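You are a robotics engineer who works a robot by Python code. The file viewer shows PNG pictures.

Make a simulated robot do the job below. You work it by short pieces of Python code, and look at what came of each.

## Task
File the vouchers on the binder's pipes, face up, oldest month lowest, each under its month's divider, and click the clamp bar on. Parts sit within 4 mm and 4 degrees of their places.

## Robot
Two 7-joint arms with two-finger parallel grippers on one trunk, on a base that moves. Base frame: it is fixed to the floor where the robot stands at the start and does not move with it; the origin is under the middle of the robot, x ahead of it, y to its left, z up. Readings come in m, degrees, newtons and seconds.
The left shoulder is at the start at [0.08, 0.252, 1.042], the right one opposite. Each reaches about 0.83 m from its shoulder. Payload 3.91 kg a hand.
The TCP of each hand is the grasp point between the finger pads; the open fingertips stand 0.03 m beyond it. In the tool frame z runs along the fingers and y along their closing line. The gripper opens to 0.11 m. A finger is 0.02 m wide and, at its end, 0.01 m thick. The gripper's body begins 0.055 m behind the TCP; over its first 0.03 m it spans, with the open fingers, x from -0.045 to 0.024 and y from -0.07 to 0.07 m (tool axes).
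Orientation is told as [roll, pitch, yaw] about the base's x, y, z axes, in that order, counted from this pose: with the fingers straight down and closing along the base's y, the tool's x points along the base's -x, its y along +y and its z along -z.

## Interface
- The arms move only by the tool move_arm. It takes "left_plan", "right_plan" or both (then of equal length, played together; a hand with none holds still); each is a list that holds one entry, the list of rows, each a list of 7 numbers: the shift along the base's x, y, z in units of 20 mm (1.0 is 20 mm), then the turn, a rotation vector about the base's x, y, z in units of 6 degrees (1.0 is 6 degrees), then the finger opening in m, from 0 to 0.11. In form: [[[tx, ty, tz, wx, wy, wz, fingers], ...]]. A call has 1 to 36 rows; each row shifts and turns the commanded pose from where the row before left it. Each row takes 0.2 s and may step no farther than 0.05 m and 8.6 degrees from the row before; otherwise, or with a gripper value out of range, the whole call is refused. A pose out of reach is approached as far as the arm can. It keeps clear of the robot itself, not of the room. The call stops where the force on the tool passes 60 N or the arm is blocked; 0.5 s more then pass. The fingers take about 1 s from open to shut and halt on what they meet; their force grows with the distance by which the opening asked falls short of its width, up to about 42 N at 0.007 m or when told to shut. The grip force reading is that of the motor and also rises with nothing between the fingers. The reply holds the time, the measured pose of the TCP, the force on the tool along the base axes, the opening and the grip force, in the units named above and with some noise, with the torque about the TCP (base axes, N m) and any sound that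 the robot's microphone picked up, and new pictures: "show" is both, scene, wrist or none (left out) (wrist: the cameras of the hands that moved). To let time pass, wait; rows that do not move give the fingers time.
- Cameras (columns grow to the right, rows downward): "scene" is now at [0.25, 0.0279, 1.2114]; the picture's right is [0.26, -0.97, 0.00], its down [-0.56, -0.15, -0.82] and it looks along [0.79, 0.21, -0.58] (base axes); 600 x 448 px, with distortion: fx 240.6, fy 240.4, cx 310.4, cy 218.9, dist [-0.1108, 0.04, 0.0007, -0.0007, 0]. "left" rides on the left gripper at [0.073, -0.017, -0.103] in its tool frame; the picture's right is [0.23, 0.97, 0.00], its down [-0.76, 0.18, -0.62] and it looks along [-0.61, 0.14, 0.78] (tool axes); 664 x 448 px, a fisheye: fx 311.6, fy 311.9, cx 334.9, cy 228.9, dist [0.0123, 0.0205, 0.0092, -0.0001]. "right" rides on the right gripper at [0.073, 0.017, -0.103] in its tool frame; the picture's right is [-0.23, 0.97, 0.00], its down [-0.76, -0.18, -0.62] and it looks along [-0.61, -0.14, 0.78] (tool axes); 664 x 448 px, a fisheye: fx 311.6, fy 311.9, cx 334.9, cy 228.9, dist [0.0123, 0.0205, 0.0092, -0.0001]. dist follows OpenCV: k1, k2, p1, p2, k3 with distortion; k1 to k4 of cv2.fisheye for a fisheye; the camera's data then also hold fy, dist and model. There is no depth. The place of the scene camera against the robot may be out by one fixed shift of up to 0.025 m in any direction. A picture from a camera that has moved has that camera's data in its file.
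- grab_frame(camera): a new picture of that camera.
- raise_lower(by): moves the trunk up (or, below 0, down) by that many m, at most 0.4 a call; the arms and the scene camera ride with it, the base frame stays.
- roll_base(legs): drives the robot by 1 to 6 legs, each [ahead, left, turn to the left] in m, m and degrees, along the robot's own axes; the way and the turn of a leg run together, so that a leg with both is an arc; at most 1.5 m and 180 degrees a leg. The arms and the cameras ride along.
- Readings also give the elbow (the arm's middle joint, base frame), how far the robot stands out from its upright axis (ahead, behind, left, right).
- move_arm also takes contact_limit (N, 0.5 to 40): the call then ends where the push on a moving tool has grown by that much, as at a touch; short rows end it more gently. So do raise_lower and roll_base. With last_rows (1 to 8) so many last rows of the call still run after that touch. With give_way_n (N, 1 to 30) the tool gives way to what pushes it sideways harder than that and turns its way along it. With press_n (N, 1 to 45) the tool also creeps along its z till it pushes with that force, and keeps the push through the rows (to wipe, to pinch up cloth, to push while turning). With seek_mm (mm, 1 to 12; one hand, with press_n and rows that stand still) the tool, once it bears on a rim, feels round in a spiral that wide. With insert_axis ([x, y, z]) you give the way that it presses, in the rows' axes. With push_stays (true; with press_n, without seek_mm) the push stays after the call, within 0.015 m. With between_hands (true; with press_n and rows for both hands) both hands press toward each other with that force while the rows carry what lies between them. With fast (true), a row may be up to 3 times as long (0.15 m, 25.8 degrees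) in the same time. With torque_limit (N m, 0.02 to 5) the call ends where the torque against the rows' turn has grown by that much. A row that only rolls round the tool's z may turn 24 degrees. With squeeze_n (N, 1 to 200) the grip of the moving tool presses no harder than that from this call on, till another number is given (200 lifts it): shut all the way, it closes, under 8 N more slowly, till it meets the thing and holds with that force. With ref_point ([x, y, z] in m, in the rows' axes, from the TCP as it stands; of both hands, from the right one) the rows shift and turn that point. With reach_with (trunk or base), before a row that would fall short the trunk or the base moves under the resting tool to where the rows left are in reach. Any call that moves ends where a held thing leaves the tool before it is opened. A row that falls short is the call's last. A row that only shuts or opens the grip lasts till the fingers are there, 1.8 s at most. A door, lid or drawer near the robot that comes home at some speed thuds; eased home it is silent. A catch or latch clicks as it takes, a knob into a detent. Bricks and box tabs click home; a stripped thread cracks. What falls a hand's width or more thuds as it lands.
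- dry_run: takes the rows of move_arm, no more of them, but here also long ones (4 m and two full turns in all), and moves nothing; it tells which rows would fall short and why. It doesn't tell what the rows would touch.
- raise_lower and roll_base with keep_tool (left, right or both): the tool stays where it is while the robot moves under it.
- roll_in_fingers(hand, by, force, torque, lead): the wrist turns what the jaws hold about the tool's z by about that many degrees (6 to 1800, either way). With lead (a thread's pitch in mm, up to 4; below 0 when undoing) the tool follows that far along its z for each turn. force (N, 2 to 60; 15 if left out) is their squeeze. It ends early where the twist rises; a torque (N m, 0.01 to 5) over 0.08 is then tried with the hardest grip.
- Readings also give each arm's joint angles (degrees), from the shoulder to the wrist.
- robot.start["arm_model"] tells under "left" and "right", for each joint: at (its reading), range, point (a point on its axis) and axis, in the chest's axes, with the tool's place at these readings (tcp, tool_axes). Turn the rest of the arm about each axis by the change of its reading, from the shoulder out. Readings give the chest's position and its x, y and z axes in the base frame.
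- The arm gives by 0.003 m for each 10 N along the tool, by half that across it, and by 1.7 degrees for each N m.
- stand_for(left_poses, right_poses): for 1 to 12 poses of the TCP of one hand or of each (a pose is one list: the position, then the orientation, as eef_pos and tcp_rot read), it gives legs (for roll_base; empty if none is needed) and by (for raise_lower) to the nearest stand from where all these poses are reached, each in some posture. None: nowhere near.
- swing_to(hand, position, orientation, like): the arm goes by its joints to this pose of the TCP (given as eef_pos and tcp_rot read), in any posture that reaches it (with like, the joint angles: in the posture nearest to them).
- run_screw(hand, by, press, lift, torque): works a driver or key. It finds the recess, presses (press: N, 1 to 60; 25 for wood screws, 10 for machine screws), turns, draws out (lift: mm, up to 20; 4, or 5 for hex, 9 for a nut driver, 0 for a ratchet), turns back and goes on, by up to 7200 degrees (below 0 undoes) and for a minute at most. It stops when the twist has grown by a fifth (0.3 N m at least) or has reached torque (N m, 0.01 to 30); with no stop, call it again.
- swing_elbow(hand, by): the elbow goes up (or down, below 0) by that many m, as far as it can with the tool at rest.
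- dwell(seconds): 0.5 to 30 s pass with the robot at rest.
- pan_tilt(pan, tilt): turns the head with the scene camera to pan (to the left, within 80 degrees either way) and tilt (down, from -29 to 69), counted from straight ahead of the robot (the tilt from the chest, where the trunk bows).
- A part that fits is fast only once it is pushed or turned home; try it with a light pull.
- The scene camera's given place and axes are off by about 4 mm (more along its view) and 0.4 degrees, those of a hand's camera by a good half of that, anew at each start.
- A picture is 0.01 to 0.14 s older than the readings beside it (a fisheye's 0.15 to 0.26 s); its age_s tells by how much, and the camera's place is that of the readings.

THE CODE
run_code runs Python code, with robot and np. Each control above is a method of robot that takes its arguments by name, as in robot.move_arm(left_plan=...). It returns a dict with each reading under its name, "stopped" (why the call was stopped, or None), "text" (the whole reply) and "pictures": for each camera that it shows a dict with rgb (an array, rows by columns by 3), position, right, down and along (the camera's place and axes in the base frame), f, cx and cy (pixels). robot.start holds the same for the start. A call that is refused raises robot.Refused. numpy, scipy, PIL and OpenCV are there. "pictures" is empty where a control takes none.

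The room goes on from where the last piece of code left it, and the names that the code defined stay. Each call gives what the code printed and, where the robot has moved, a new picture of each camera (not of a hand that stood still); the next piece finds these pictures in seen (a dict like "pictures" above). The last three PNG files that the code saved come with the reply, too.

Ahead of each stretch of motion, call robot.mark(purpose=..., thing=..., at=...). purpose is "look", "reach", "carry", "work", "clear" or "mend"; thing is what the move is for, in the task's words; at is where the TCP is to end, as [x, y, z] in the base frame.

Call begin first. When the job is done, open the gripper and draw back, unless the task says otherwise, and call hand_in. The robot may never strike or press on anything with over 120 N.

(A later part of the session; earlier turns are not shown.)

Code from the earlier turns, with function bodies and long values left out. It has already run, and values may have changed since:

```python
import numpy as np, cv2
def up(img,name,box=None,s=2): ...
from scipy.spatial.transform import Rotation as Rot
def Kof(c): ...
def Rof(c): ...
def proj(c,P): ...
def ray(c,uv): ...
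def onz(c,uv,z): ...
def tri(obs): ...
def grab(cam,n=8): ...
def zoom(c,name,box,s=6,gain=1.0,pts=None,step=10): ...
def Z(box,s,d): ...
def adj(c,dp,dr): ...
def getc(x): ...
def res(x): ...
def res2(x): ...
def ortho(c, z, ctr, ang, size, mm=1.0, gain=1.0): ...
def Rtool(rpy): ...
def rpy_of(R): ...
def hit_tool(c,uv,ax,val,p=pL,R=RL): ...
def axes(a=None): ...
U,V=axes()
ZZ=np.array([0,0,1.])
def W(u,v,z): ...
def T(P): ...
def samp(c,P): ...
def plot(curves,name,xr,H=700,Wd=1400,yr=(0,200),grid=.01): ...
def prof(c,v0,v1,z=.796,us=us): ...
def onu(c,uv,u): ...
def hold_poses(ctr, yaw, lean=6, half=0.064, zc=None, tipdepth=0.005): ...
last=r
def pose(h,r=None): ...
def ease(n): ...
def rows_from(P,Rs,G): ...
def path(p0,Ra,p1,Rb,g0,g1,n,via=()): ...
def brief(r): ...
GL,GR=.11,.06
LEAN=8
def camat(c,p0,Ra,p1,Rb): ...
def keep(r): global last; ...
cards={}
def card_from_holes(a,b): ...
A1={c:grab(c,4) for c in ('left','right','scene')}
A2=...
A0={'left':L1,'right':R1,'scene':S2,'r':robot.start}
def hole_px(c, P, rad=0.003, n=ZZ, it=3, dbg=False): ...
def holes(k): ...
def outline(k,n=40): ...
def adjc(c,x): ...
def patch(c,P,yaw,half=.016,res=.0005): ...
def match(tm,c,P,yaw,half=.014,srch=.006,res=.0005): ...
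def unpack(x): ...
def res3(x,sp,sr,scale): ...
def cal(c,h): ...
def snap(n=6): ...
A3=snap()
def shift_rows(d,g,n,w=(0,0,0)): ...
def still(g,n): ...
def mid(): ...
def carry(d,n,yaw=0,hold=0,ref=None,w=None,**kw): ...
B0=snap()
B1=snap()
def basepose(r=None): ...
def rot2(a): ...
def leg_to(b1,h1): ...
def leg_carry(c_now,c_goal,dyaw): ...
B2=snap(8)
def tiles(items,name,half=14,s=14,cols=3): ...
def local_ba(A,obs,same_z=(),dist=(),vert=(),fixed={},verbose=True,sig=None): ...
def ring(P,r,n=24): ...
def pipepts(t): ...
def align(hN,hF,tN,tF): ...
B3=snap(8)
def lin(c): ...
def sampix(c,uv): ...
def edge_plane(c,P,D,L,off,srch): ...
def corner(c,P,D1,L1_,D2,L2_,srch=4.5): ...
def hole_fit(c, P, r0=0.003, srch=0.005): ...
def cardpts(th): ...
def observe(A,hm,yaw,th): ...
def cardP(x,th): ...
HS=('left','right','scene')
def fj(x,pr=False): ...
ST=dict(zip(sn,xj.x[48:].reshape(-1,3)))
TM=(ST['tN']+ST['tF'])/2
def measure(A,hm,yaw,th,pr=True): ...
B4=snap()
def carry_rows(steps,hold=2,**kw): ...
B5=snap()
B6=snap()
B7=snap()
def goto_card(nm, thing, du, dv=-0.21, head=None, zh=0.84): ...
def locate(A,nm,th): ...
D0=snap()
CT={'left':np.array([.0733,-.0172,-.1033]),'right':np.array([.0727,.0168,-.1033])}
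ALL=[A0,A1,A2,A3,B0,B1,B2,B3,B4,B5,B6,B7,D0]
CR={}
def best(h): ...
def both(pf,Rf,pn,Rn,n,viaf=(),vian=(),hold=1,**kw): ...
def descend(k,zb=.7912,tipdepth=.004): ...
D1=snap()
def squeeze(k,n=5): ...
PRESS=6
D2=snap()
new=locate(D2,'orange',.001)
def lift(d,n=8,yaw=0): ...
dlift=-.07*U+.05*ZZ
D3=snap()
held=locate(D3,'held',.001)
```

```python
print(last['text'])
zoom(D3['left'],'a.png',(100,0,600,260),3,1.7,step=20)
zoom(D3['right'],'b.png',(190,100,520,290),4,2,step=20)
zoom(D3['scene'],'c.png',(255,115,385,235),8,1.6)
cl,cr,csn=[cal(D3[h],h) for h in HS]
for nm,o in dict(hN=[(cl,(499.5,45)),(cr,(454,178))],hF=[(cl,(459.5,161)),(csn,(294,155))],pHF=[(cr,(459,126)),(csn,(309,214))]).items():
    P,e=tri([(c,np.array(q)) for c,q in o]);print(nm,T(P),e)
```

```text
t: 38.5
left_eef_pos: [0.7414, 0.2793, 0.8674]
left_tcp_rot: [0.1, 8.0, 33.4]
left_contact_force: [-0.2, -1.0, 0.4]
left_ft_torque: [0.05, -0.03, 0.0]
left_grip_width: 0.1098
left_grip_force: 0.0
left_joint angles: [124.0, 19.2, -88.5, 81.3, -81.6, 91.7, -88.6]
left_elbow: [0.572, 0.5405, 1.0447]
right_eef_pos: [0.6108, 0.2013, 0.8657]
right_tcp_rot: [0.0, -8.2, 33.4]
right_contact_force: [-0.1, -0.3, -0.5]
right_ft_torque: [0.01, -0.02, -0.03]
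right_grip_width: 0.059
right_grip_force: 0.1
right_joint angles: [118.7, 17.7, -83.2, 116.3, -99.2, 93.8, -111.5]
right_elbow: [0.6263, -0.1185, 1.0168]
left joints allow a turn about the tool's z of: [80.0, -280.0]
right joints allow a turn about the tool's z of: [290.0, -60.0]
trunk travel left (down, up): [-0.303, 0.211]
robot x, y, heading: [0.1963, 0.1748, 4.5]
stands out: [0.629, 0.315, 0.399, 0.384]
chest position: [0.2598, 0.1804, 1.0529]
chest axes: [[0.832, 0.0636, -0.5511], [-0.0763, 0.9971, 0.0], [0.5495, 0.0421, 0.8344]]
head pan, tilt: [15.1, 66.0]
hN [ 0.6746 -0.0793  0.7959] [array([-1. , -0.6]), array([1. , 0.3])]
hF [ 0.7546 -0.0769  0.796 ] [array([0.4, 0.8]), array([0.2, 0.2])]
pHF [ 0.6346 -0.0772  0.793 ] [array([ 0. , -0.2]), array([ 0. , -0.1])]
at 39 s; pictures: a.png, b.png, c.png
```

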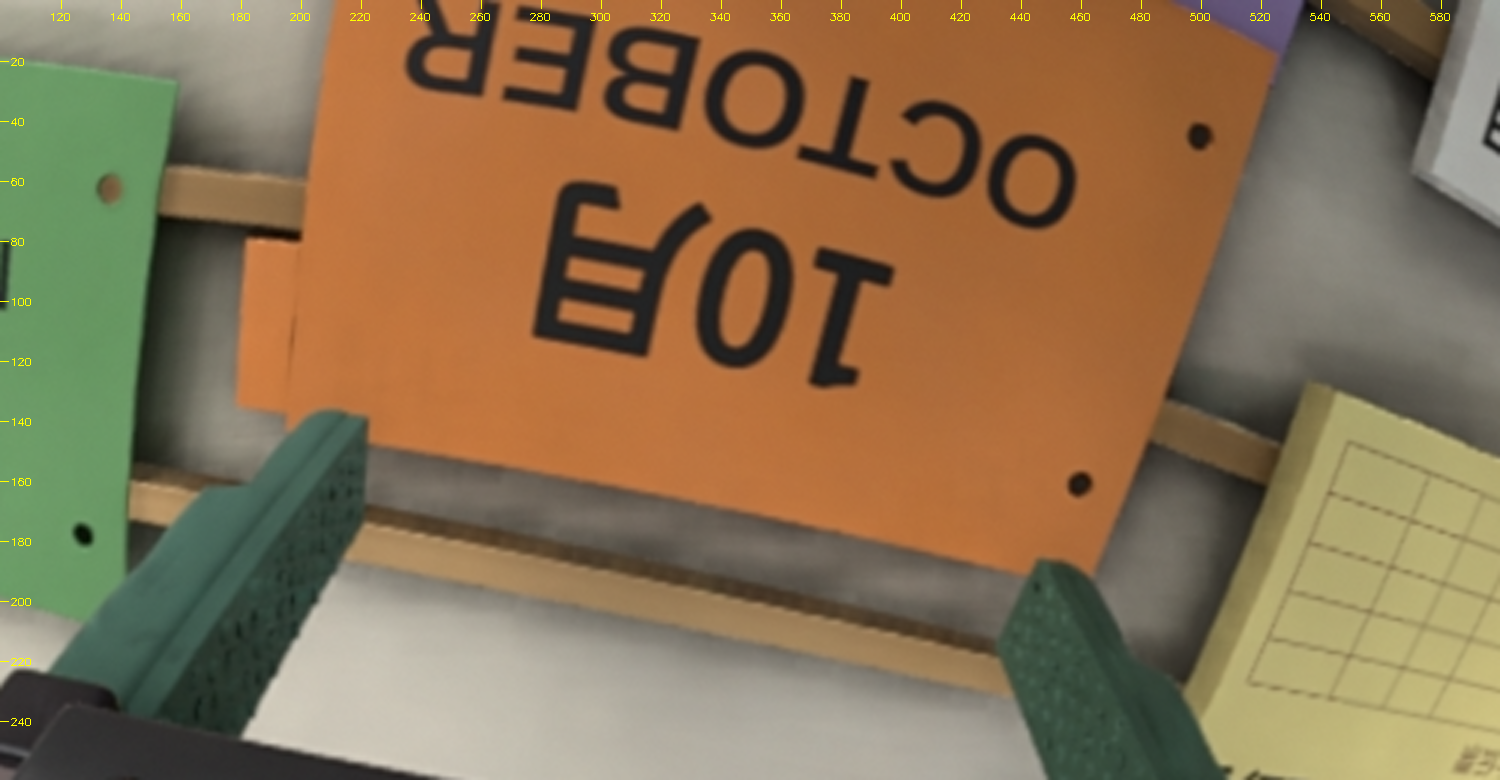

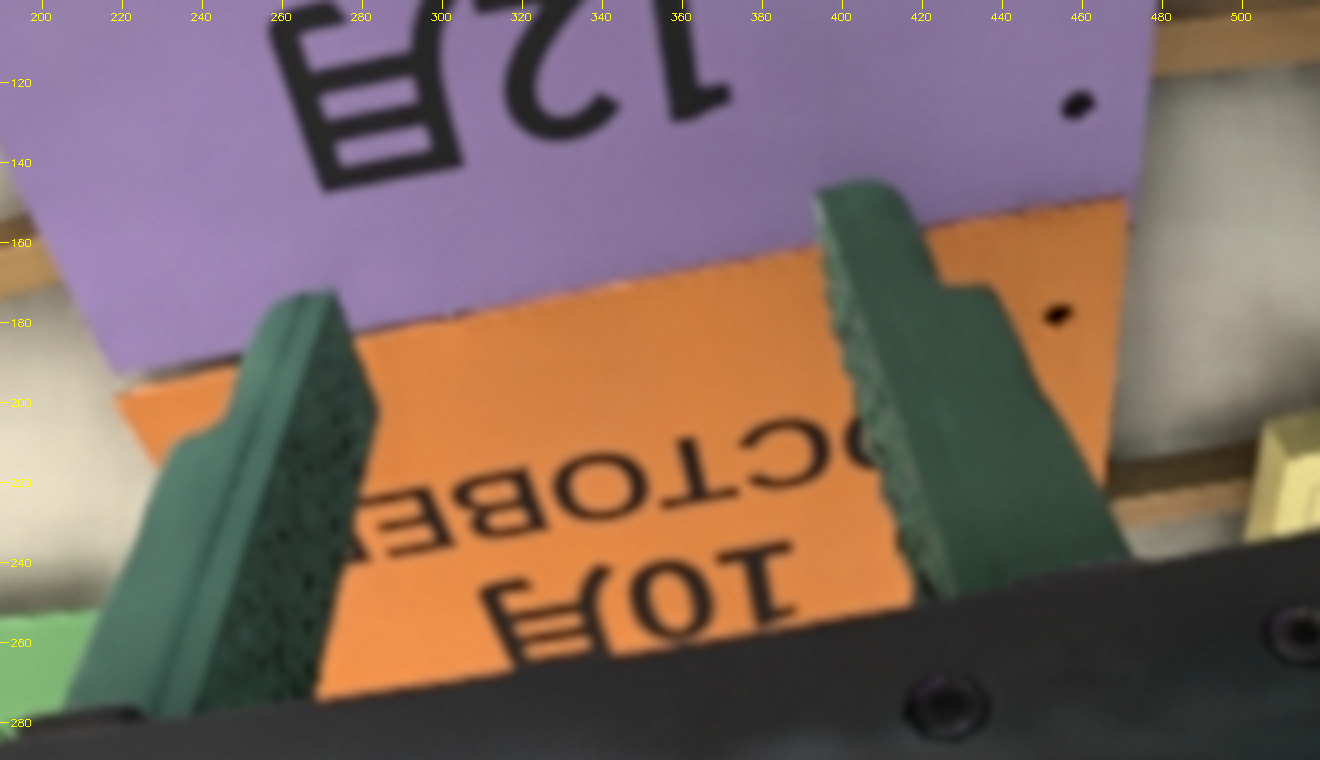

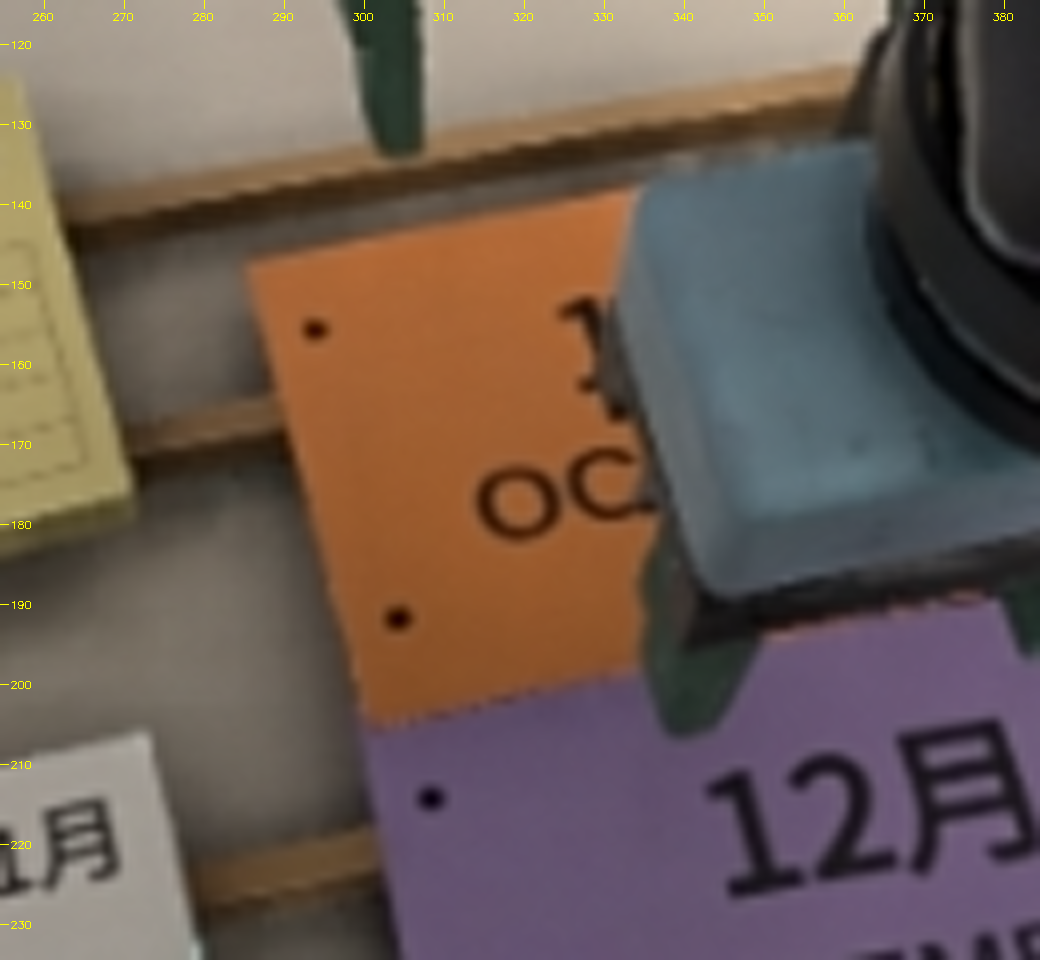

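```python
q=Z((100,0),3,dict(n1=(230,172),n2=(230,226),f1=(600,568),f2=(600,602),n3=(1200,410),n4=(1190,452),FL=(1100,560),FR=(287,432),NL=(1281,56)))
for k_,v_ in q.items(): print(k_,T(onz(cl,v_,.7912 if k_[0] in 'nf' else .793)[0]))
cards['orange']=dict(c=W(.7165,-.157,.7935),yaw=33.9);o2=locate(D3,'orange',.001)
Rd=Rtool([0,8,33.4]);corner_t=np.array([-.01,0,.03])
def tcp_for(uc,z): return W(uc,-.158,z)-Rd@corner_t
pn=W(.53,-.19,.866)
g=robot.dry_run(left_plan=[path(*best('left'),tcp_for(.703,.797),Rd,GL,GL,7)],right_plan=[path(*best('right'),pn,pose('right')[1],GR,GR,7)]);print(g['text'],T(tcp_for(.703,.797)))
```

```text
n1 [ 0.7304 -0.2657  0.7912]
n2 [ 0.7414 -0.2642  0.7912]
f1 [ 0.8008 -0.1735  0.7912]
f2 [ 0.8088 -0.1719  0.7912]
n3 [ 0.7295 -0.0525  0.7912]
n4 [ 0.7394 -0.0507  0.7912]
FL [ 0.7702 -0.0632  0.793 ]
FR [ 0.7829 -0.2458  0.793 ]
NL [ 0.6493 -0.0643  0.793 ]
  left ['hN', 'hF'] max res 0.06 [ 0.9 -0.  -0.3]
  right ['hN'] max res 0.03 [-0.8  0.4 -0. ]
  scene ['hN', 'hF', 'cFL'] max res 0.42 [-0.  -0.3  0.4]
orange was [ 0.7165 -0.157   0.7935] 33.9 now [ 0.7165 -0.1569  0.7943] 33.147606373233806 cost 3.219804589540524
every row is in reach [ 0.6973 -0.1581  0.8281]
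at 39 s; pictures: scene
```

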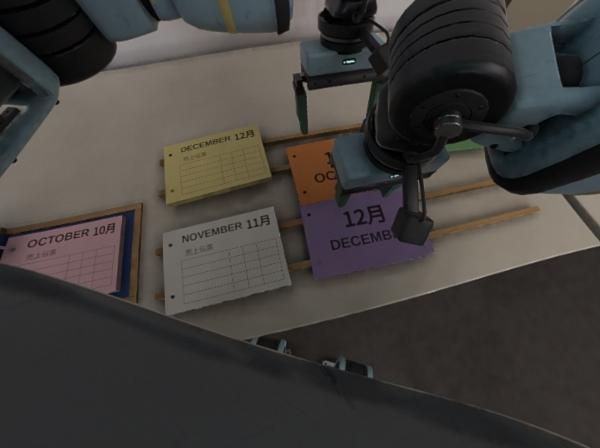

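```python
robot.mark(purpose="mend",thing="October divider",at=[float(x) for x in tcp_for(.762,.7925)])
pf=tcp_for(.706,.7955)
both(pf,Rd,pn,pose('right')[1],8,viaf=[pf+.04*ZZ])
if not last['stopped']:
    keep(robot.move_arm(left_plan=[[[*map(float,.0045*U/.02),0,0,0,GL] for _ in range(4)]],press_n=3));brief(last)
D4=snap()
zoom(D4['left'],'a.png',(60,0,620,300),2,1.7,step=20)
zoom(D4['scene'],'c.png',(240,100,420,290),5,1.6)
```

```text
t 40.5 stopped: None base [0.1963, 0.1748, 4.5] chest [0.2596, 0.1803, 1.0529]
  left uvz [ 0.6993 -0.1577  0.8252] rpy [0.0, 7.9, 33.4] F [ 0.6 -0.2  2.1] M [ 0.05 -0.05  0.  ] w 0.1098 q [120.0, 18.9, -90.5, 94.9, -85.7, 86.6, -75.2]
  right uvz [ 0.5286 -0.1888  0.8672] rpy [0.0, -8.3, 33.4] F [ 0.8 -0.  -0.2] M [ 0.   -0.01 -0.01] w 0.059 q [117.5, 30.2, -81.6, 137.1, -97.5, 95.5, -103.4]
   ["left joints allow a turn about the tool's z of: [90.0, -250.0]", "right joints allow a turn about the tool's z of: [280.0, -70.0]"]
  aim [ 0.7003 -0.1581  0.8266] [ 0.53  -0.19   0.866] got [ 0.6998 -0.1577  0.8252] [ 0.5291 -0.1882  0.8668]
t 41.9 stopped: None base [0.1962, 0.1748, 4.5] chest [0.2594, 0.1803, 1.0529]
  left uvz [ 0.7173 -0.1571  0.8234] rpy [-0.1, 8.2, 33.4] F [-2.2 -0.1  3.2] M [-0.11  0.05 -0.04] w 0.1098 q [119.7, 19.3, -90.3, 92.1, -85.7, 86.8, -78.5]
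  right uvz [ 0.5285 -0.1885  0.8671] rpy [0.0, -8.2, 33.4] F [-0.1  0.6  0.2] M [0.01 0.03 0.02] w 0.059 q [117.5, 30.1, -81.7, 137.0, -97.5, 95.5, -103.4]
   ["left joints allow a turn about the tool's z of: [90.0, -250.0]"]
at 42 s; pictures: scene, right, left, a.png, c.png
```

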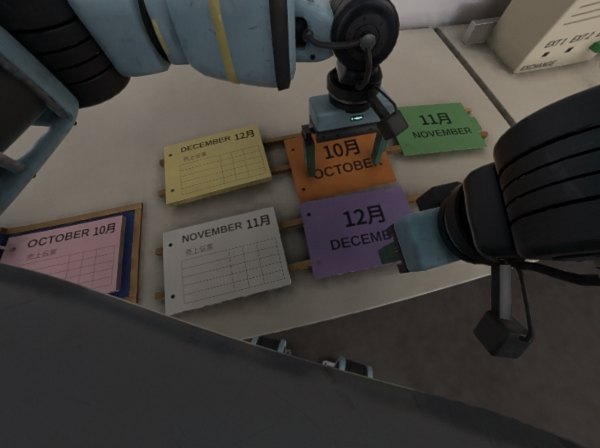

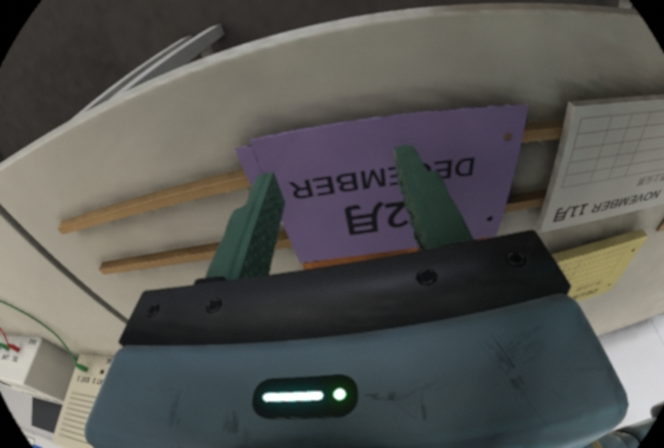

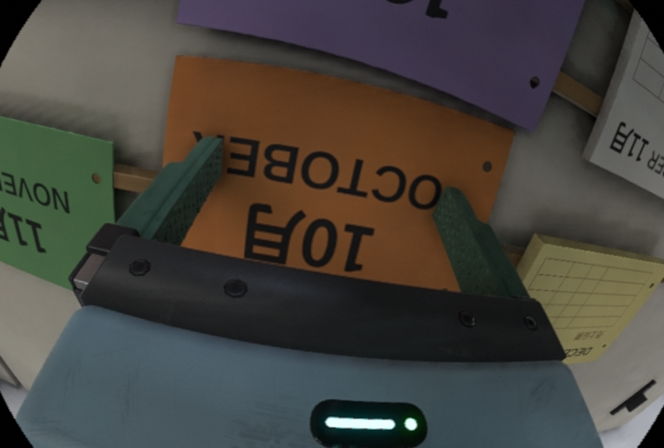

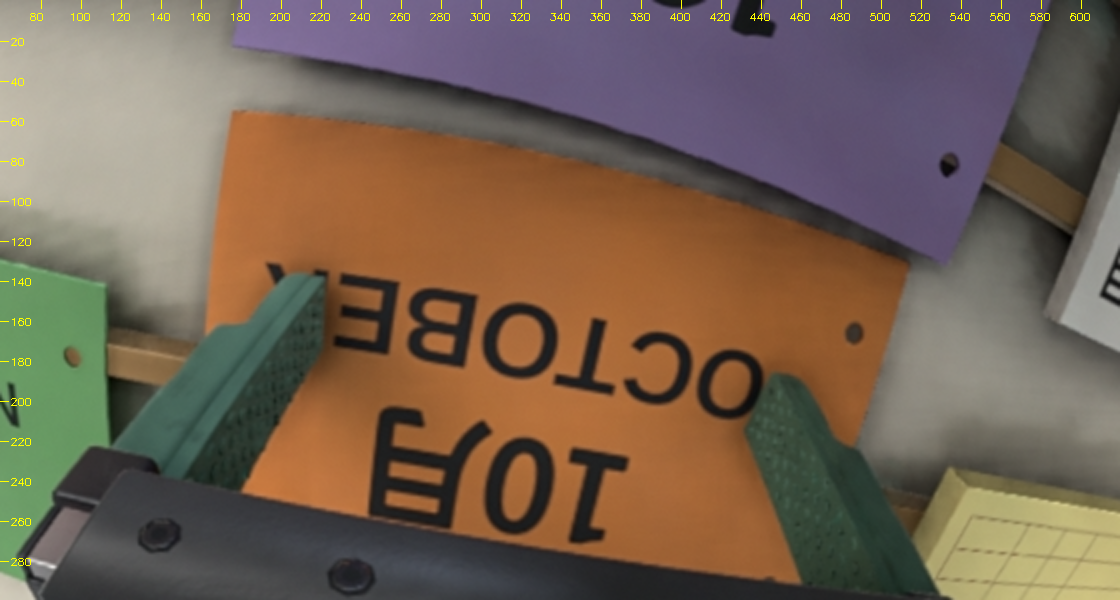

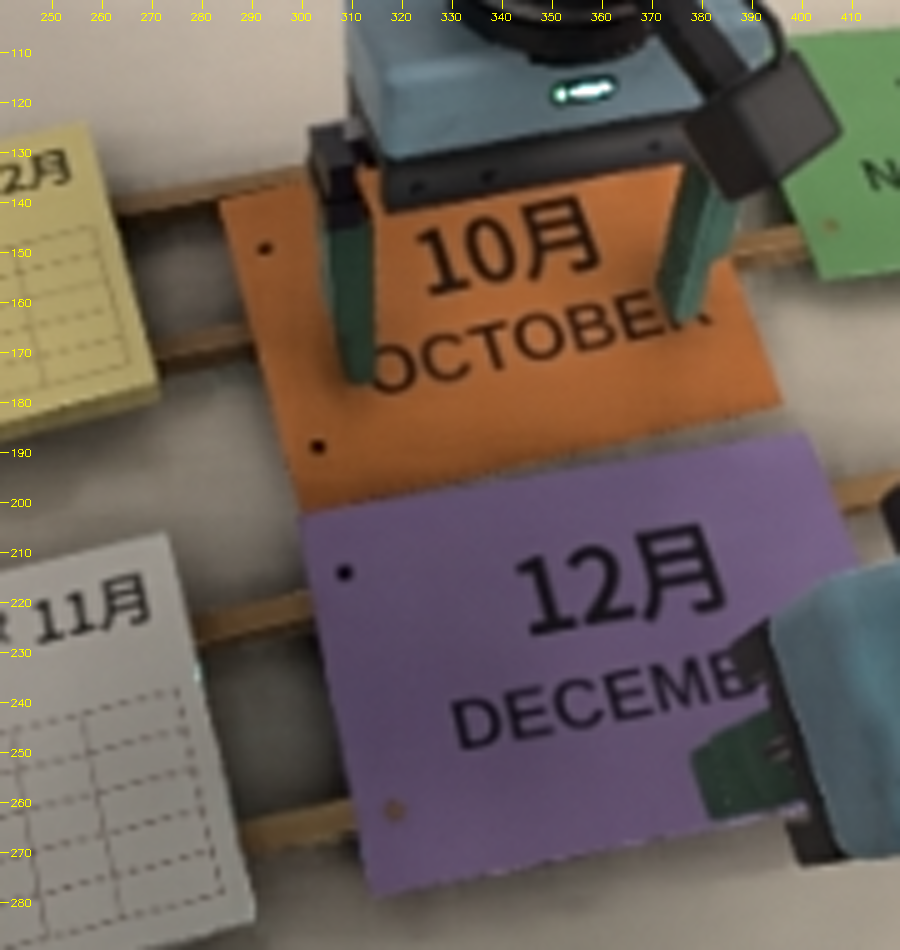

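```python
P,e=tri([(cal(D4['left'],'left'),np.array([486.5,165.8])),(cal(D4['scene'],'scene'),np.array([303.2,188.8]))]);print(T(P),e)
if T(P)[0]>.689:
    keep(robot.move_arm(left_plan=[[[*map(float,(.0045*U+(.0006*ZZ if i<2 else 0))/.02),0,0,0,GL] for i in range(7)]],press_n=3));brief(last)
    D5=snap()
    zoom(D5['left'],'a.png',(60,0,620,300),2,1.7,step=20)
    zoom(D5['scene'],'c.png',(240,100,420,290),5,1.6)
```

```text
[ 0.6889 -0.0788  0.7836] [array([-0.2, -1.1]), array([-0.2, -0.3])]
at 42 s; pictures: none, as the robot has not moved
```

```python
keep(robot.move_arm(left_plan=[[[*map(float,(st*U+(.0006*ZZ if i<1 else 0))/.02),0,0,0,GL] for i,st in enumerate([.007,.007,.007,.007,.005,.003])]],press_n=3));brief(last)
D5=snap()
zoom(D5['left'],'a.png',(60,0,620,300),2,1.7,step=20)
zoom(D5['scene'],'c.png',(240,100,420,290),5,1.6)
```

```text
t 43.5 stopped: None base [0.1962, 0.1748, 4.5] chest [0.2592, 0.1802, 1.053]
  left uvz [ 0.7549 -0.1573  0.8254] rpy [0.0, 8.2, 33.4] F [-2.2  0.2  6. ] M [0.05 0.04 0.03] w 0.1098 q [119.8, 19.4, -89.9, 85.5, -85.2, 87.9, -85.1]
  right uvz [ 0.5283 -0.1885  0.8672] rpy [0.0, -8.2, 33.4] F [-0.6  0.7  0.8] M [-0.02 -0.03 -0.01] w 0.059 q [117.5, 30.1, -81.7, 137.0, -97.5, 95.5, -103.4]
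   ["left joints allow a turn about the tool's z of: [80.0, -260.0]"]
at 43 s; pictures: scene, left, a.png, c.png
```

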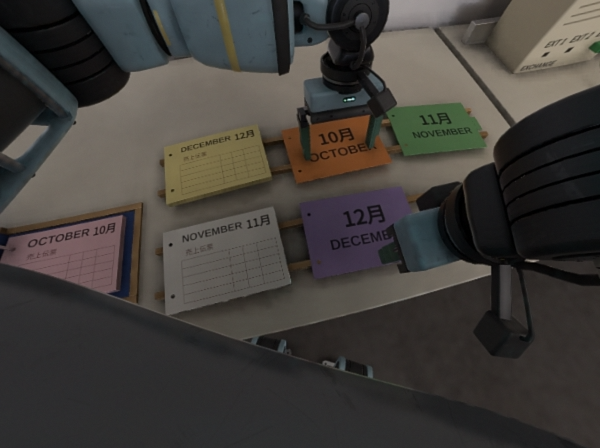

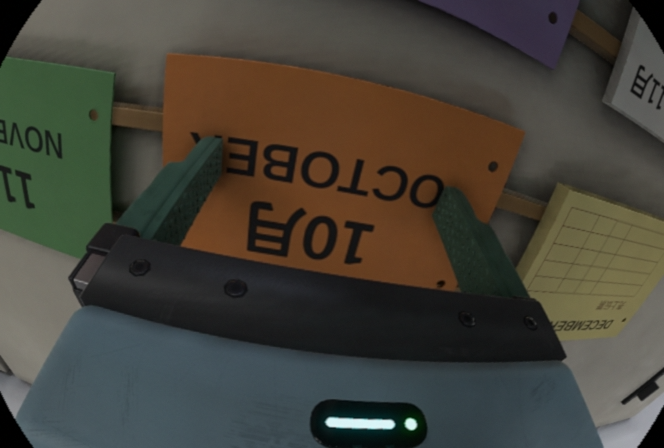

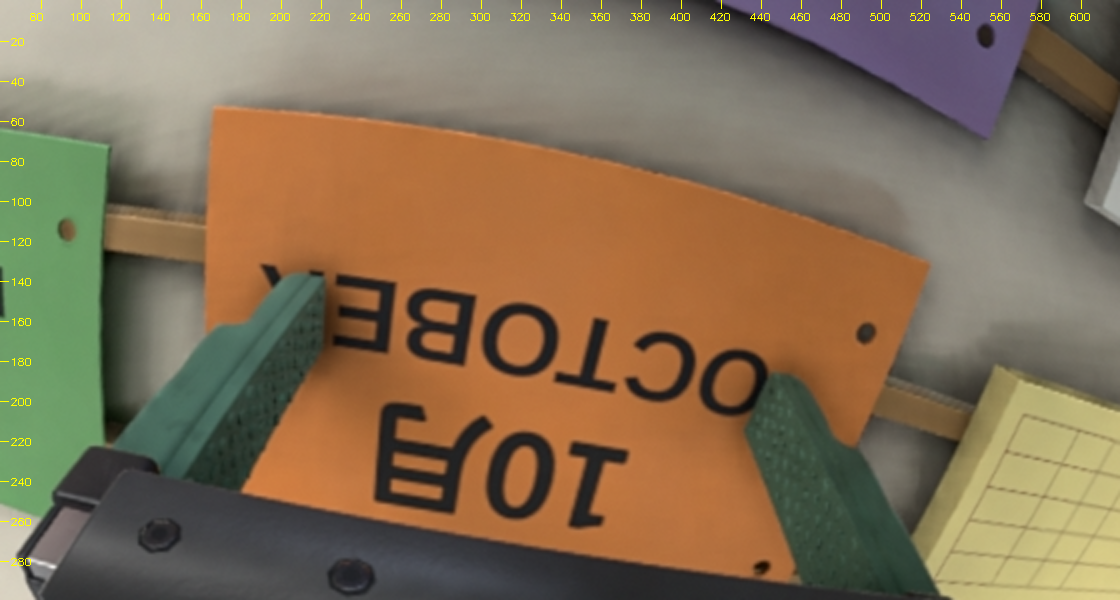

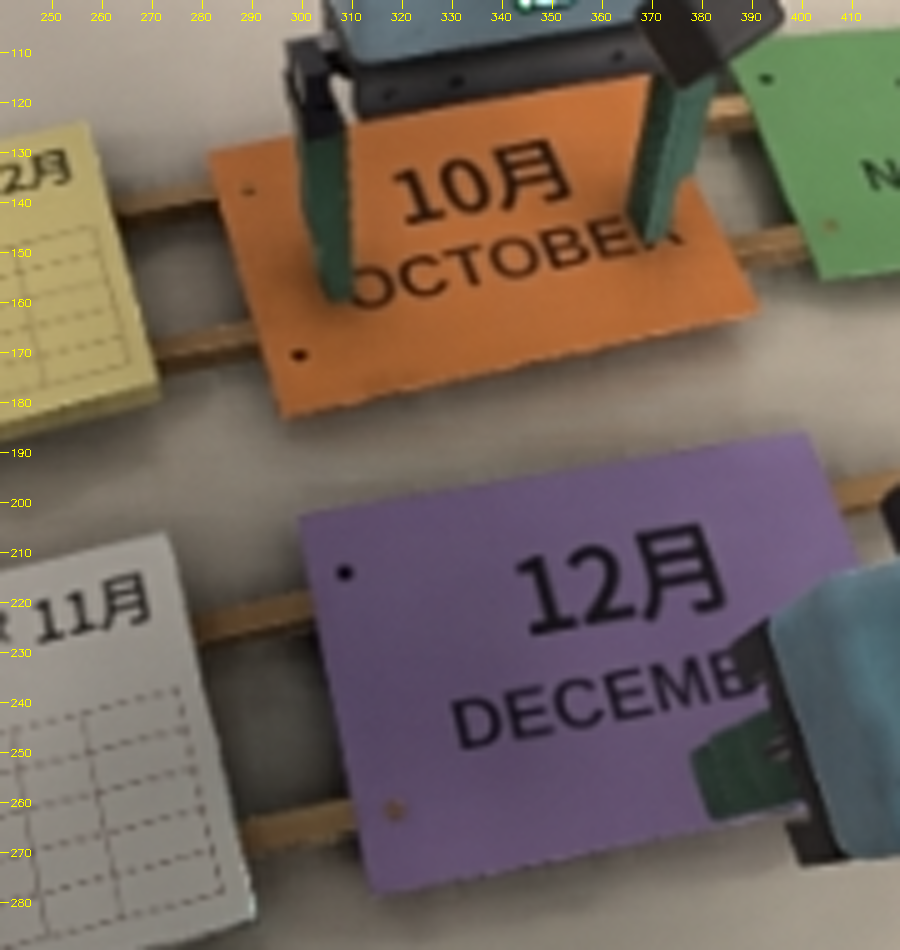

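```python
cl,csn=cal(D5['left'],'left'),cal(D5['scene'],'scene')
a,e1=tri([(cl,np.array([492.5,166.])),(csn,np.array([299.4,170.7]))]);b,e2=tri([(cl,np.array([440.3,283.5])),(csn,np.array([289.2,138.]))]);print(T(a),T(b),e1,e2)
k=card_from_holes(a,b);cards['orange']=k;print(T(k['c']),k['yaw'])
def grip_poses(k,ztcp,half=.0665):
    u,v=axes(k['yaw']);(pf,Rf),(pn,Rn)=hold_poses(np.r_[k['c'][:2],.792],k['yaw'],lean=LEAN,half=half,tipdepth=.004);pf=pf-.004*v;pn=pn+.004*v;pf[2]=pn[2]=ztcp;return pf,Rf,pn,Rn
pf,Rf,pn,Rn=grip_poses(k,.84,.07)
both(pf,Rf,pn,Rn,8,viaf=[pose('left')[0]+.03*ZZ,pf+.015*ZZ],vian=[pose('right')[0],pn+.02*ZZ],hold=0)
D6=snap();k=locate(D6,'orange',.001);cards['orange']=k
pf,Rf,pn,Rn=grip_poses(k,.814)
both(pf,Rf,pn,Rn,4)
D7=snap();k2=locate(D7,'orange',.001)
```

```text
[ 0.7231 -0.0789  0.7915] [ 0.8038 -0.0758  0.7915] [array([-0.7, -2.2]), array([-0.4, -0.5])] [array([-0.1, -2.8]), array([-0.3, -0.9])]
[ 0.7665 -0.1563  0.7915] 34.42583480930194
t 45.4 stopped: None base [0.1962, 0.1748, 4.5] chest [0.2598, 0.1804, 1.0529]
  left uvz [ 0.8496 -0.1559  0.8367] rpy [0.0, 7.7, 34.4] F [ 0.7  0.  -0.6] M [ 0.02 -0.    0.01] w 0.1098 q [121.0, 16.7, -88.7, 64.4, -84.8, 91.2, -102.2]
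  right uvz [ 0.6849 -0.1544  0.8387] rpy [-0.1, -7.8, 34.5] F [0.3 0.6 0. ] M [-0.01  0.01  0.  ] w 0.059 q [116.4, 12.4, -84.9, 101.6, -102.8, 90.9, -121.8]
   ["left joints allow a turn about the tool's z of: [70.0, -270.0]", "right joints allow a turn about the tool's z of: [300.0, -50.0]"]
  aim [ 0.8501 -0.157   0.84  ] [ 0.6829 -0.1555  0.84  ] got [ 0.8495 -0.1554  0.8367] [ 0.6849 -0.1542  0.8386]
  left ['hF', 'cFL'] max res 0.05 [ 0.1 -0.3  0. ]
  right ['hN', 'cNL'] max res 0.03 [0.4 0.3 0.4]
  scene ['cFL'] max res 0.07 [-0.5 -0.  -0.4]
orange was [ 0.7665 -0.1563  0.7915] 34.42583480930194 now [ 0.7649 -0.1561  0.7912] 34.552443796166585 cost 0.7673132348366356
t 46.6 stopped: None base [0.1963, 0.1748, 4.5] chest [0.2598, 0.1804, 1.0529]
  left uvz [ 0.8449 -0.1565  0.814 ] rpy [0.1, 8.3, 34.5] F [0.1 0.  0.2] M [0.01 0.01 0.  ] w 0.1098 q [119.0, 16.3, -89.3, 64.1, -85.6, 89.5, -102.3]
  right uvz [ 0.685  -0.1585  0.8136] rpy [-0.2, -7.9, 34.5] F [ 0.2  0.8 -0.2] M [0.05 0.02 0.  ] w 0.059 q [114.3, 13.1, -86.7, 101.7, -105.2, 88.9, -122.1]
   ["left joints allow a turn about the tool's z of: [70.0, -270.0]", "right joints allow a turn about the tool's z of: [300.0, -50.0]"]
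  aim [ 0.845  -0.1568  0.814 ] [ 0.6848 -0.1554  0.814 ] got [ 0.8457 -0.1565  0.8143] [ 0.6846 -0.1581  0.8144]
  left ['hF', 'cFL', 'cFR'] max res 0.26 [-0.1 -0.1 -0.2]
  right ['hN', 'cNL'] max res 0.22 [ 0.1 -0.1  0.5]
  scene ['hN', 'hF', 'cFL'] max res 0.30 [ 0.1  0.2 -0.2]
orange was [ 0.7649 -0.1561  0.7912] 34.552443796166585 now [ 0.7651 -0.1563  0.7922] 34.42091030413308 cost 2.9506716041368097
at 47 s; pictures: scene, right, left
```

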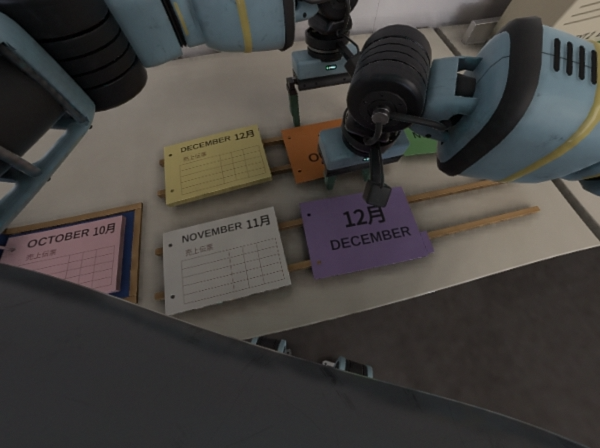

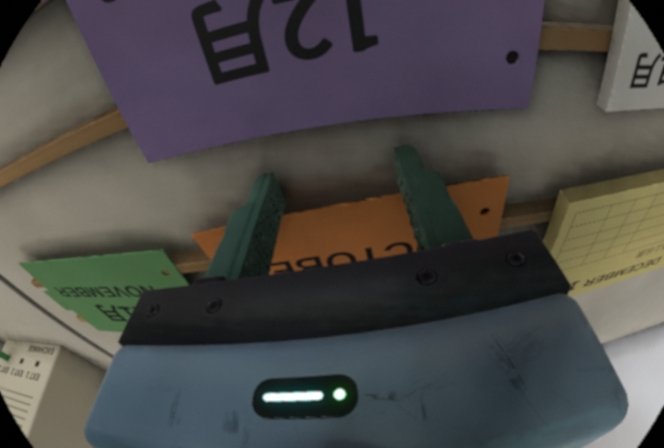

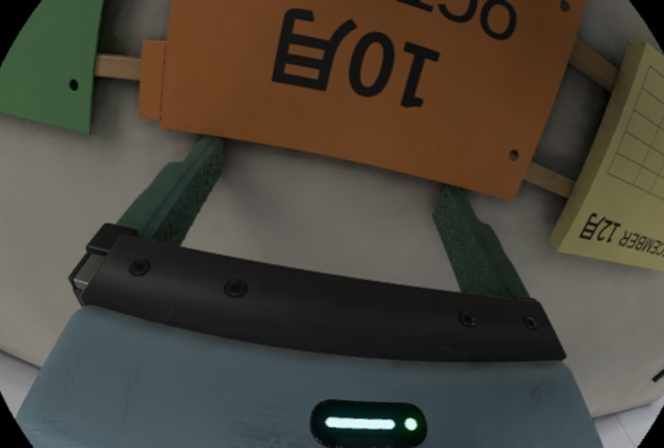

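```python
PRESS=10
squeeze(k2)
def inhand(A,k):
    hN,hF=holes(k);return np.r_[hole_fit(cal(A['left'],'left'),hF)[0],hole_fit(cal(A['right'],'right'),hN)[0]]
E0=snap();cards['held']=k2;held=locate(E0,'held',.001);i0=inhand(E0,held)
robot.mark(purpose="carry",thing="October divider",at=[float(x) for x in W(.718,.324,.822)])
carry([0,0,.012],3)
held['c']=held['c']+.012*ZZ;E1=snap();i1=inhand(E1,held);print(i0,i1-i0)
if np.abs(i1-i0).max()<1.5 and T(np.array(last['left_contact_force']))[0]>7:
    carry([0,0,.038],6,hold=1);held['c']=held['c']+.038*ZZ;E2=snap();print(inhand(E2,held)-i0);cards['held']=held;held=locate(E2,'held',.001)
```

```text
gaps 0.0028242778895888887 0.002776863925420009
t 47.4 stopped: None base [0.1963, 0.1749, 4.5] chest [0.2598, 0.1805, 1.0529]
  left uvz [ 0.8434 -0.1567  0.8141] rpy [0.1, 8.3, 34.5] F [-0.2 -0.6 -0.5] M [-0.02  0.01  0.01] w 0.1098 q [119.0, 16.5, -89.3, 64.9, -85.7, 89.4, -101.6]
  right uvz [ 0.6872 -0.1571  0.8157] rpy [-0.2, -7.9, 34.5] F [ 0.1 -1.  -0.5] M [-0.02  0.    0.01] w 0.059 q [114.4, 12.8, -86.7, 101.2, -105.2, 88.8, -122.3]
   ["left joints allow a turn about the tool's z of: [70.0, -270.0]", "right joints allow a turn about the tool's z of: [310.0, -50.0]"]
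t 48.8 stopped: None base [0.1963, 0.1748, 4.5] chest [0.2597, 0.1804, 1.0529]
  left uvz [ 0.8406 -0.1574  0.8154] rpy [0.1, 7.5, 34.7] F [10.1  1.1  0.8] M [-0.05 -0.21 -0.05] w 0.1098 q [119.1, 16.7, -89.4, 65.9, -86.2, 89.3, -100.7]
  right uvz [ 0.6882 -0.1566  0.8149] rpy [0.1, -7.4, 34.7] F [-9.2 -1.7  1.7] M [-0.1   0.19 -0.05] w 0.059 q [114.3, 12.6, -86.6, 100.4, -104.7, 88.8, -123.1]
   ["left joints allow a turn about the tool's z of: [70.0, -270.0]", "right joints allow a turn about the tool's z of: [310.0, -50.0]"]
  left ['hN', 'hF', 'cFR'] max res 1.04 [ 0.2 -0.2 -1.1]
  right ['hN', 'cNL'] max res 0.23 [-0.4 -0.2  0.9]
  scene ['hN', 'cFL'] max res 0.12 [0.2 0.4 0.1]
held was [ 0.7651 -0.1563  0.7922] 34.42091030413308 now [ 0.765  -0.1556  0.793 ] 34.55697545490486 cost 6.316252953358615
t 49.8 stopped: None base [0.1963, 0.1748, 4.5] chest [0.2598, 0.1804, 1.0529]
  left uvz [ 0.8418 -0.1565  0.8271] rpy [0.3, 7.4, 34.6] F [11.2  0.7 -0.1] M [ 0.06 -0.25 -0.04] w 0.1098 q [120.0, 16.9, -88.9, 66.2, -85.7, 90.3, -100.5]
  right uvz [ 0.6892 -0.1577  0.8251] rpy [0.2, -7.4, 34.6] F [-10.3  -1.2  -0.1] M [-0.05  0.18 -0.02] w 0.059 q [115.3, 12.5, -85.8, 100.4, -103.5, 89.7, -123.1]
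   ["left joints allow a turn about the tool's z of: [70.0, -270.0]", "right joints allow a turn about the tool's z of: [300.0, -50.0]"]
[512.9554 162.5883 485.5816 206.9125] [ 0.0464 -0.1154  0.0334  0.3635]
t 51.7 stopped: None base [0.1963, 0.1748, 4.5] chest [0.2598, 0.1804, 1.0529]
  left uvz [ 0.8415 -0.1565  0.8645] rpy [0.2, 7.5, 34.7] F [ 9.1  2.1 -0.2] M [ 0.01 -0.22 -0.11] w 0.1098 q [123.2, 16.9, -87.3, 66.4, -83.9, 93.8, -99.9]
  right uvz [ 0.6876 -0.1586  0.8635] rpy [0.1, -7.4, 34.8] F [-9.7 -0.4 -0.1] M [ 0.01  0.22 -0.05] w 0.059 q [118.6, 12.4, -82.9, 100.8, -99.8, 92.7, -122.9]
   ["left joints allow a turn about the tool's z of: [70.0, -270.0]", "right joints allow a turn about the tool's z of: [300.0, -50.0]"]
[ 0.1653 -0.0259  0.0692  0.5346]
  left ['hN', 'hF', 'cFL', 'cFR'] max res 0.53 [-0.3 -0.6 -0.1]
  right ['hN', 'cNL'] max res 0.27 [0.2 0.6 0.2]
  scene ['hF', 'cFL'] max res 0.35 [ 0.1 -0.  -0.1]
held was [ 0.765  -0.1556  0.843 ] 34.55697545490486 now [ 0.7629 -0.1562  0.8434] 34.705753037096216 cost 10.75279691658925
at 52 s; pictures: scene, right, left
```

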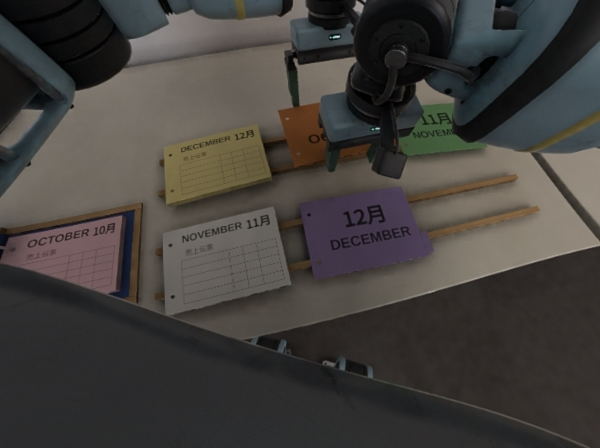

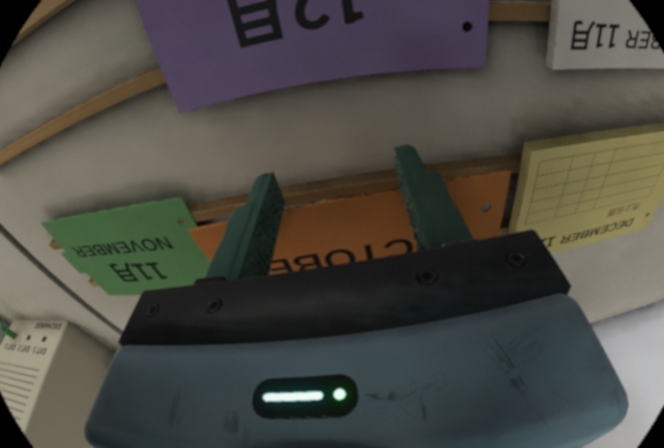

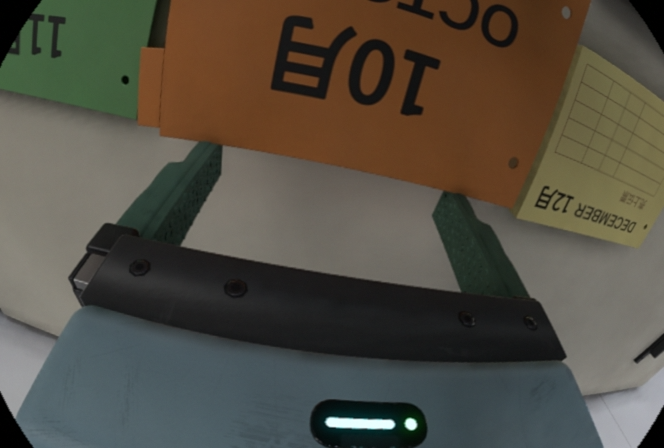

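```python
def to_binder(held,th,short=.02):
    b0,h0=basepose();goal=TM-(.079+short)*V
    keep(robot.roll_base(legs=[leg_carry(held['c'],goal,32.3-held['yaw'])]));brief(last)
    b1,h1=basepose();c=np.r_[b1+rot2(h1-h0)@(held['c'][:2]-b0),held['c'][2]];yaw=held['yaw']+h1-h0
    A=snap();print('expected',T(c+.079*axes(yaw)[1]),yaw);m=measure(A,c+.079*axes(yaw)[1],yaw,th);print(m);return A,m
E3,m=to_binder(held,.001)
```

```text
base goal (u,v) [0.1466 0.528 ] heading 1.9701018556049004
t 69.5 stopped: None base [-0.1538, 0.5286, 2.4] chest [-0.0939, 0.53, 1.0528]
  left uvz [0.7226 0.3088 0.8635] rpy [0.1, 7.6, 32.6] F [10.4  0.2  0.2] M [ 0.06 -0.23 -0.05] w 0.1098 q [123.2, 17.0, -87.3, 66.5, -83.9, 93.8, -99.9]
  right uvz [0.569  0.314  0.8635] rpy [0.2, -7.5, 32.7] F [-10.    0.2   0.8] M [-0.01  0.23 -0.03] w 0.059 q [118.6, 12.3, -82.9, 100.8, -99.7, 92.8, -122.9]
expected [0.6429 0.3912 0.8434] 32.66241399215205
  left ['labA', 'labB', 'labC', 'cvF', 'hN', 'hF'] max res 0.22 [-1.6 -0.1  0.2]
  right ['labA', 'labB', 'labC', 'labD', 'cvF', 'hN'] max res 0.44 [-1.6  0.9  0.4]
  scene ['labA', 'labB', 'labC', 'labD', 'cvF', 'hN', 'hF', 'cFL'] max res 0.46 [ 0.1  0.1 -0.7]
  cost 10.8 holes mid [0.6439 0.3926 0.8436] tilt,yaw [ 0.0627 -0.3563 32.4973]
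hole errors mm (u,v,z) [  3.6849 -13.9925  10.0647] [  3.6808 -13.6954  10.5695] dyaw -0.212803360851197 shift [-3.9843 13.8373  0.    ]
{'hm': array([0.3356, 0.6753, 0.8436]), 'yaw': np.float64(32.49727989576184), 'd': array([-0.0107,  0.0096]), 'dy': np.float64(-0.212803360851197), 'tilt': array([ 0.0627, -0.3563]), 'gap': np.float64(0.009317094012803673)}
at 69 s; pictures: scene, right, left
```

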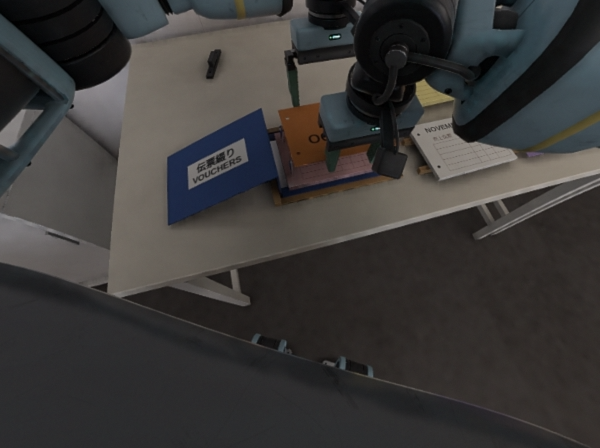

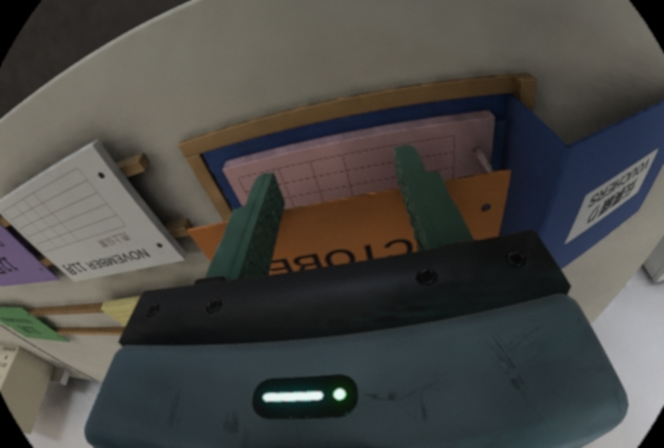

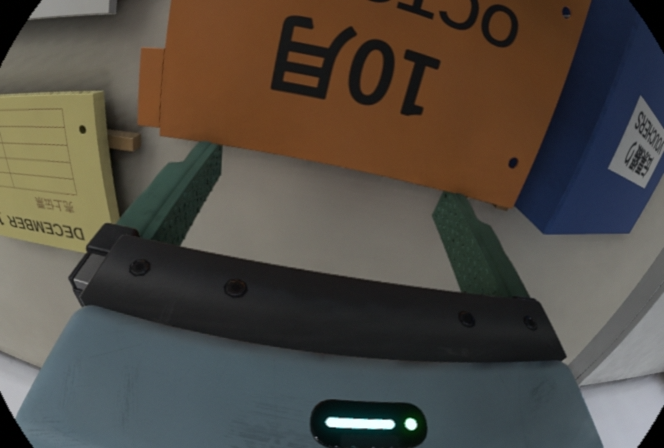

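```python
def over(m,th,gap=.003,n=4):
    carry(np.r_[m['d'],gap-m['gap']],n,yaw=m['dy'],hold=1)
    A=snap();m=measure(A,TM+(gap+th)*ZZ,32.3,th);print('gap',m['gap']);return A,m
def holetiles(A,m,name='a.png'):
    u,v=axes(m['yaw']);hN=m['hm']-.04*u;hF=m['hm']+.04*u
    tiles([(A[h],proj(A[h+'_c'],P)[0],2,proj(A[h+'_c'],np.vstack([ring(P,.003),ring(ST[t],.0014,10)]))) for h,P,t in [('left',hN,'tN'),('left',hF,'tF'),('right',hN,'tN'),('scene',hN,'tN'),('scene',hF,'tF')]],name,half=16,s=10)
E4,m=over(m,.001);holetiles(E4,m)
```

```text
t 70.7 stopped: None base [-0.1538, 0.5287, 2.4] chest [-0.0943, 0.5305, 1.0528]
  left uvz [0.718  0.3225 0.8577] rpy [0.0, 7.6, 32.6] F [11.  -0.   0.1] M [ 0.05 -0.2  -0.02] w 0.1098 q [122.5, 19.9, -87.4, 71.1, -84.2, 93.1, -98.2]
  right uvz [0.5643 0.3292 0.8576] rpy [0.1, -7.5, 32.7] F [-10.   -0.2  -0.6] M [-0.07  0.23 -0.01] w 0.059 q [118.0, 10.9, -83.5, 101.5, -100.5, 92.5, -120.8]
   ["left joints allow a turn about the tool's z of: [70.0, -270.0]", "right joints allow a turn about the tool's z of: [300.0, -50.0]"]
hole dropped scene hF 0.0026400058166181064 0.0005617890531767853
  left ['labA', 'labB', 'labC', 'cvF', 'hN', 'hF', 'cFL'] max res 1.06 [ 0.3 -1.2  0.2]
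  right ['labA', 'labB', 'labC', 'labD', 'cvF', 'hN'] max res 0.22 [ 1.  -0.7  0.3]
  scene ['labA', 'labB', 'labC', 'labD', 'cvF', 'hN', 'cFL'] max res 0.18 [ 0.1 -0.4  0.3]
  cost 9.5 holes mid [0.6404 0.4054 0.837 ] tilt,yaw [ 0.3729 -0.1634 32.8656]
hole errors mm (u,v,z) [ 0.2417 -1.465   3.6511] [ 0.2344 -0.654   3.8921] dyaw -0.5808078655531972 shift [-1.0439  1.0562  0.    ]
gap 0.002771566630559441
at 71 s; pictures: scene, right, left, a.png
```

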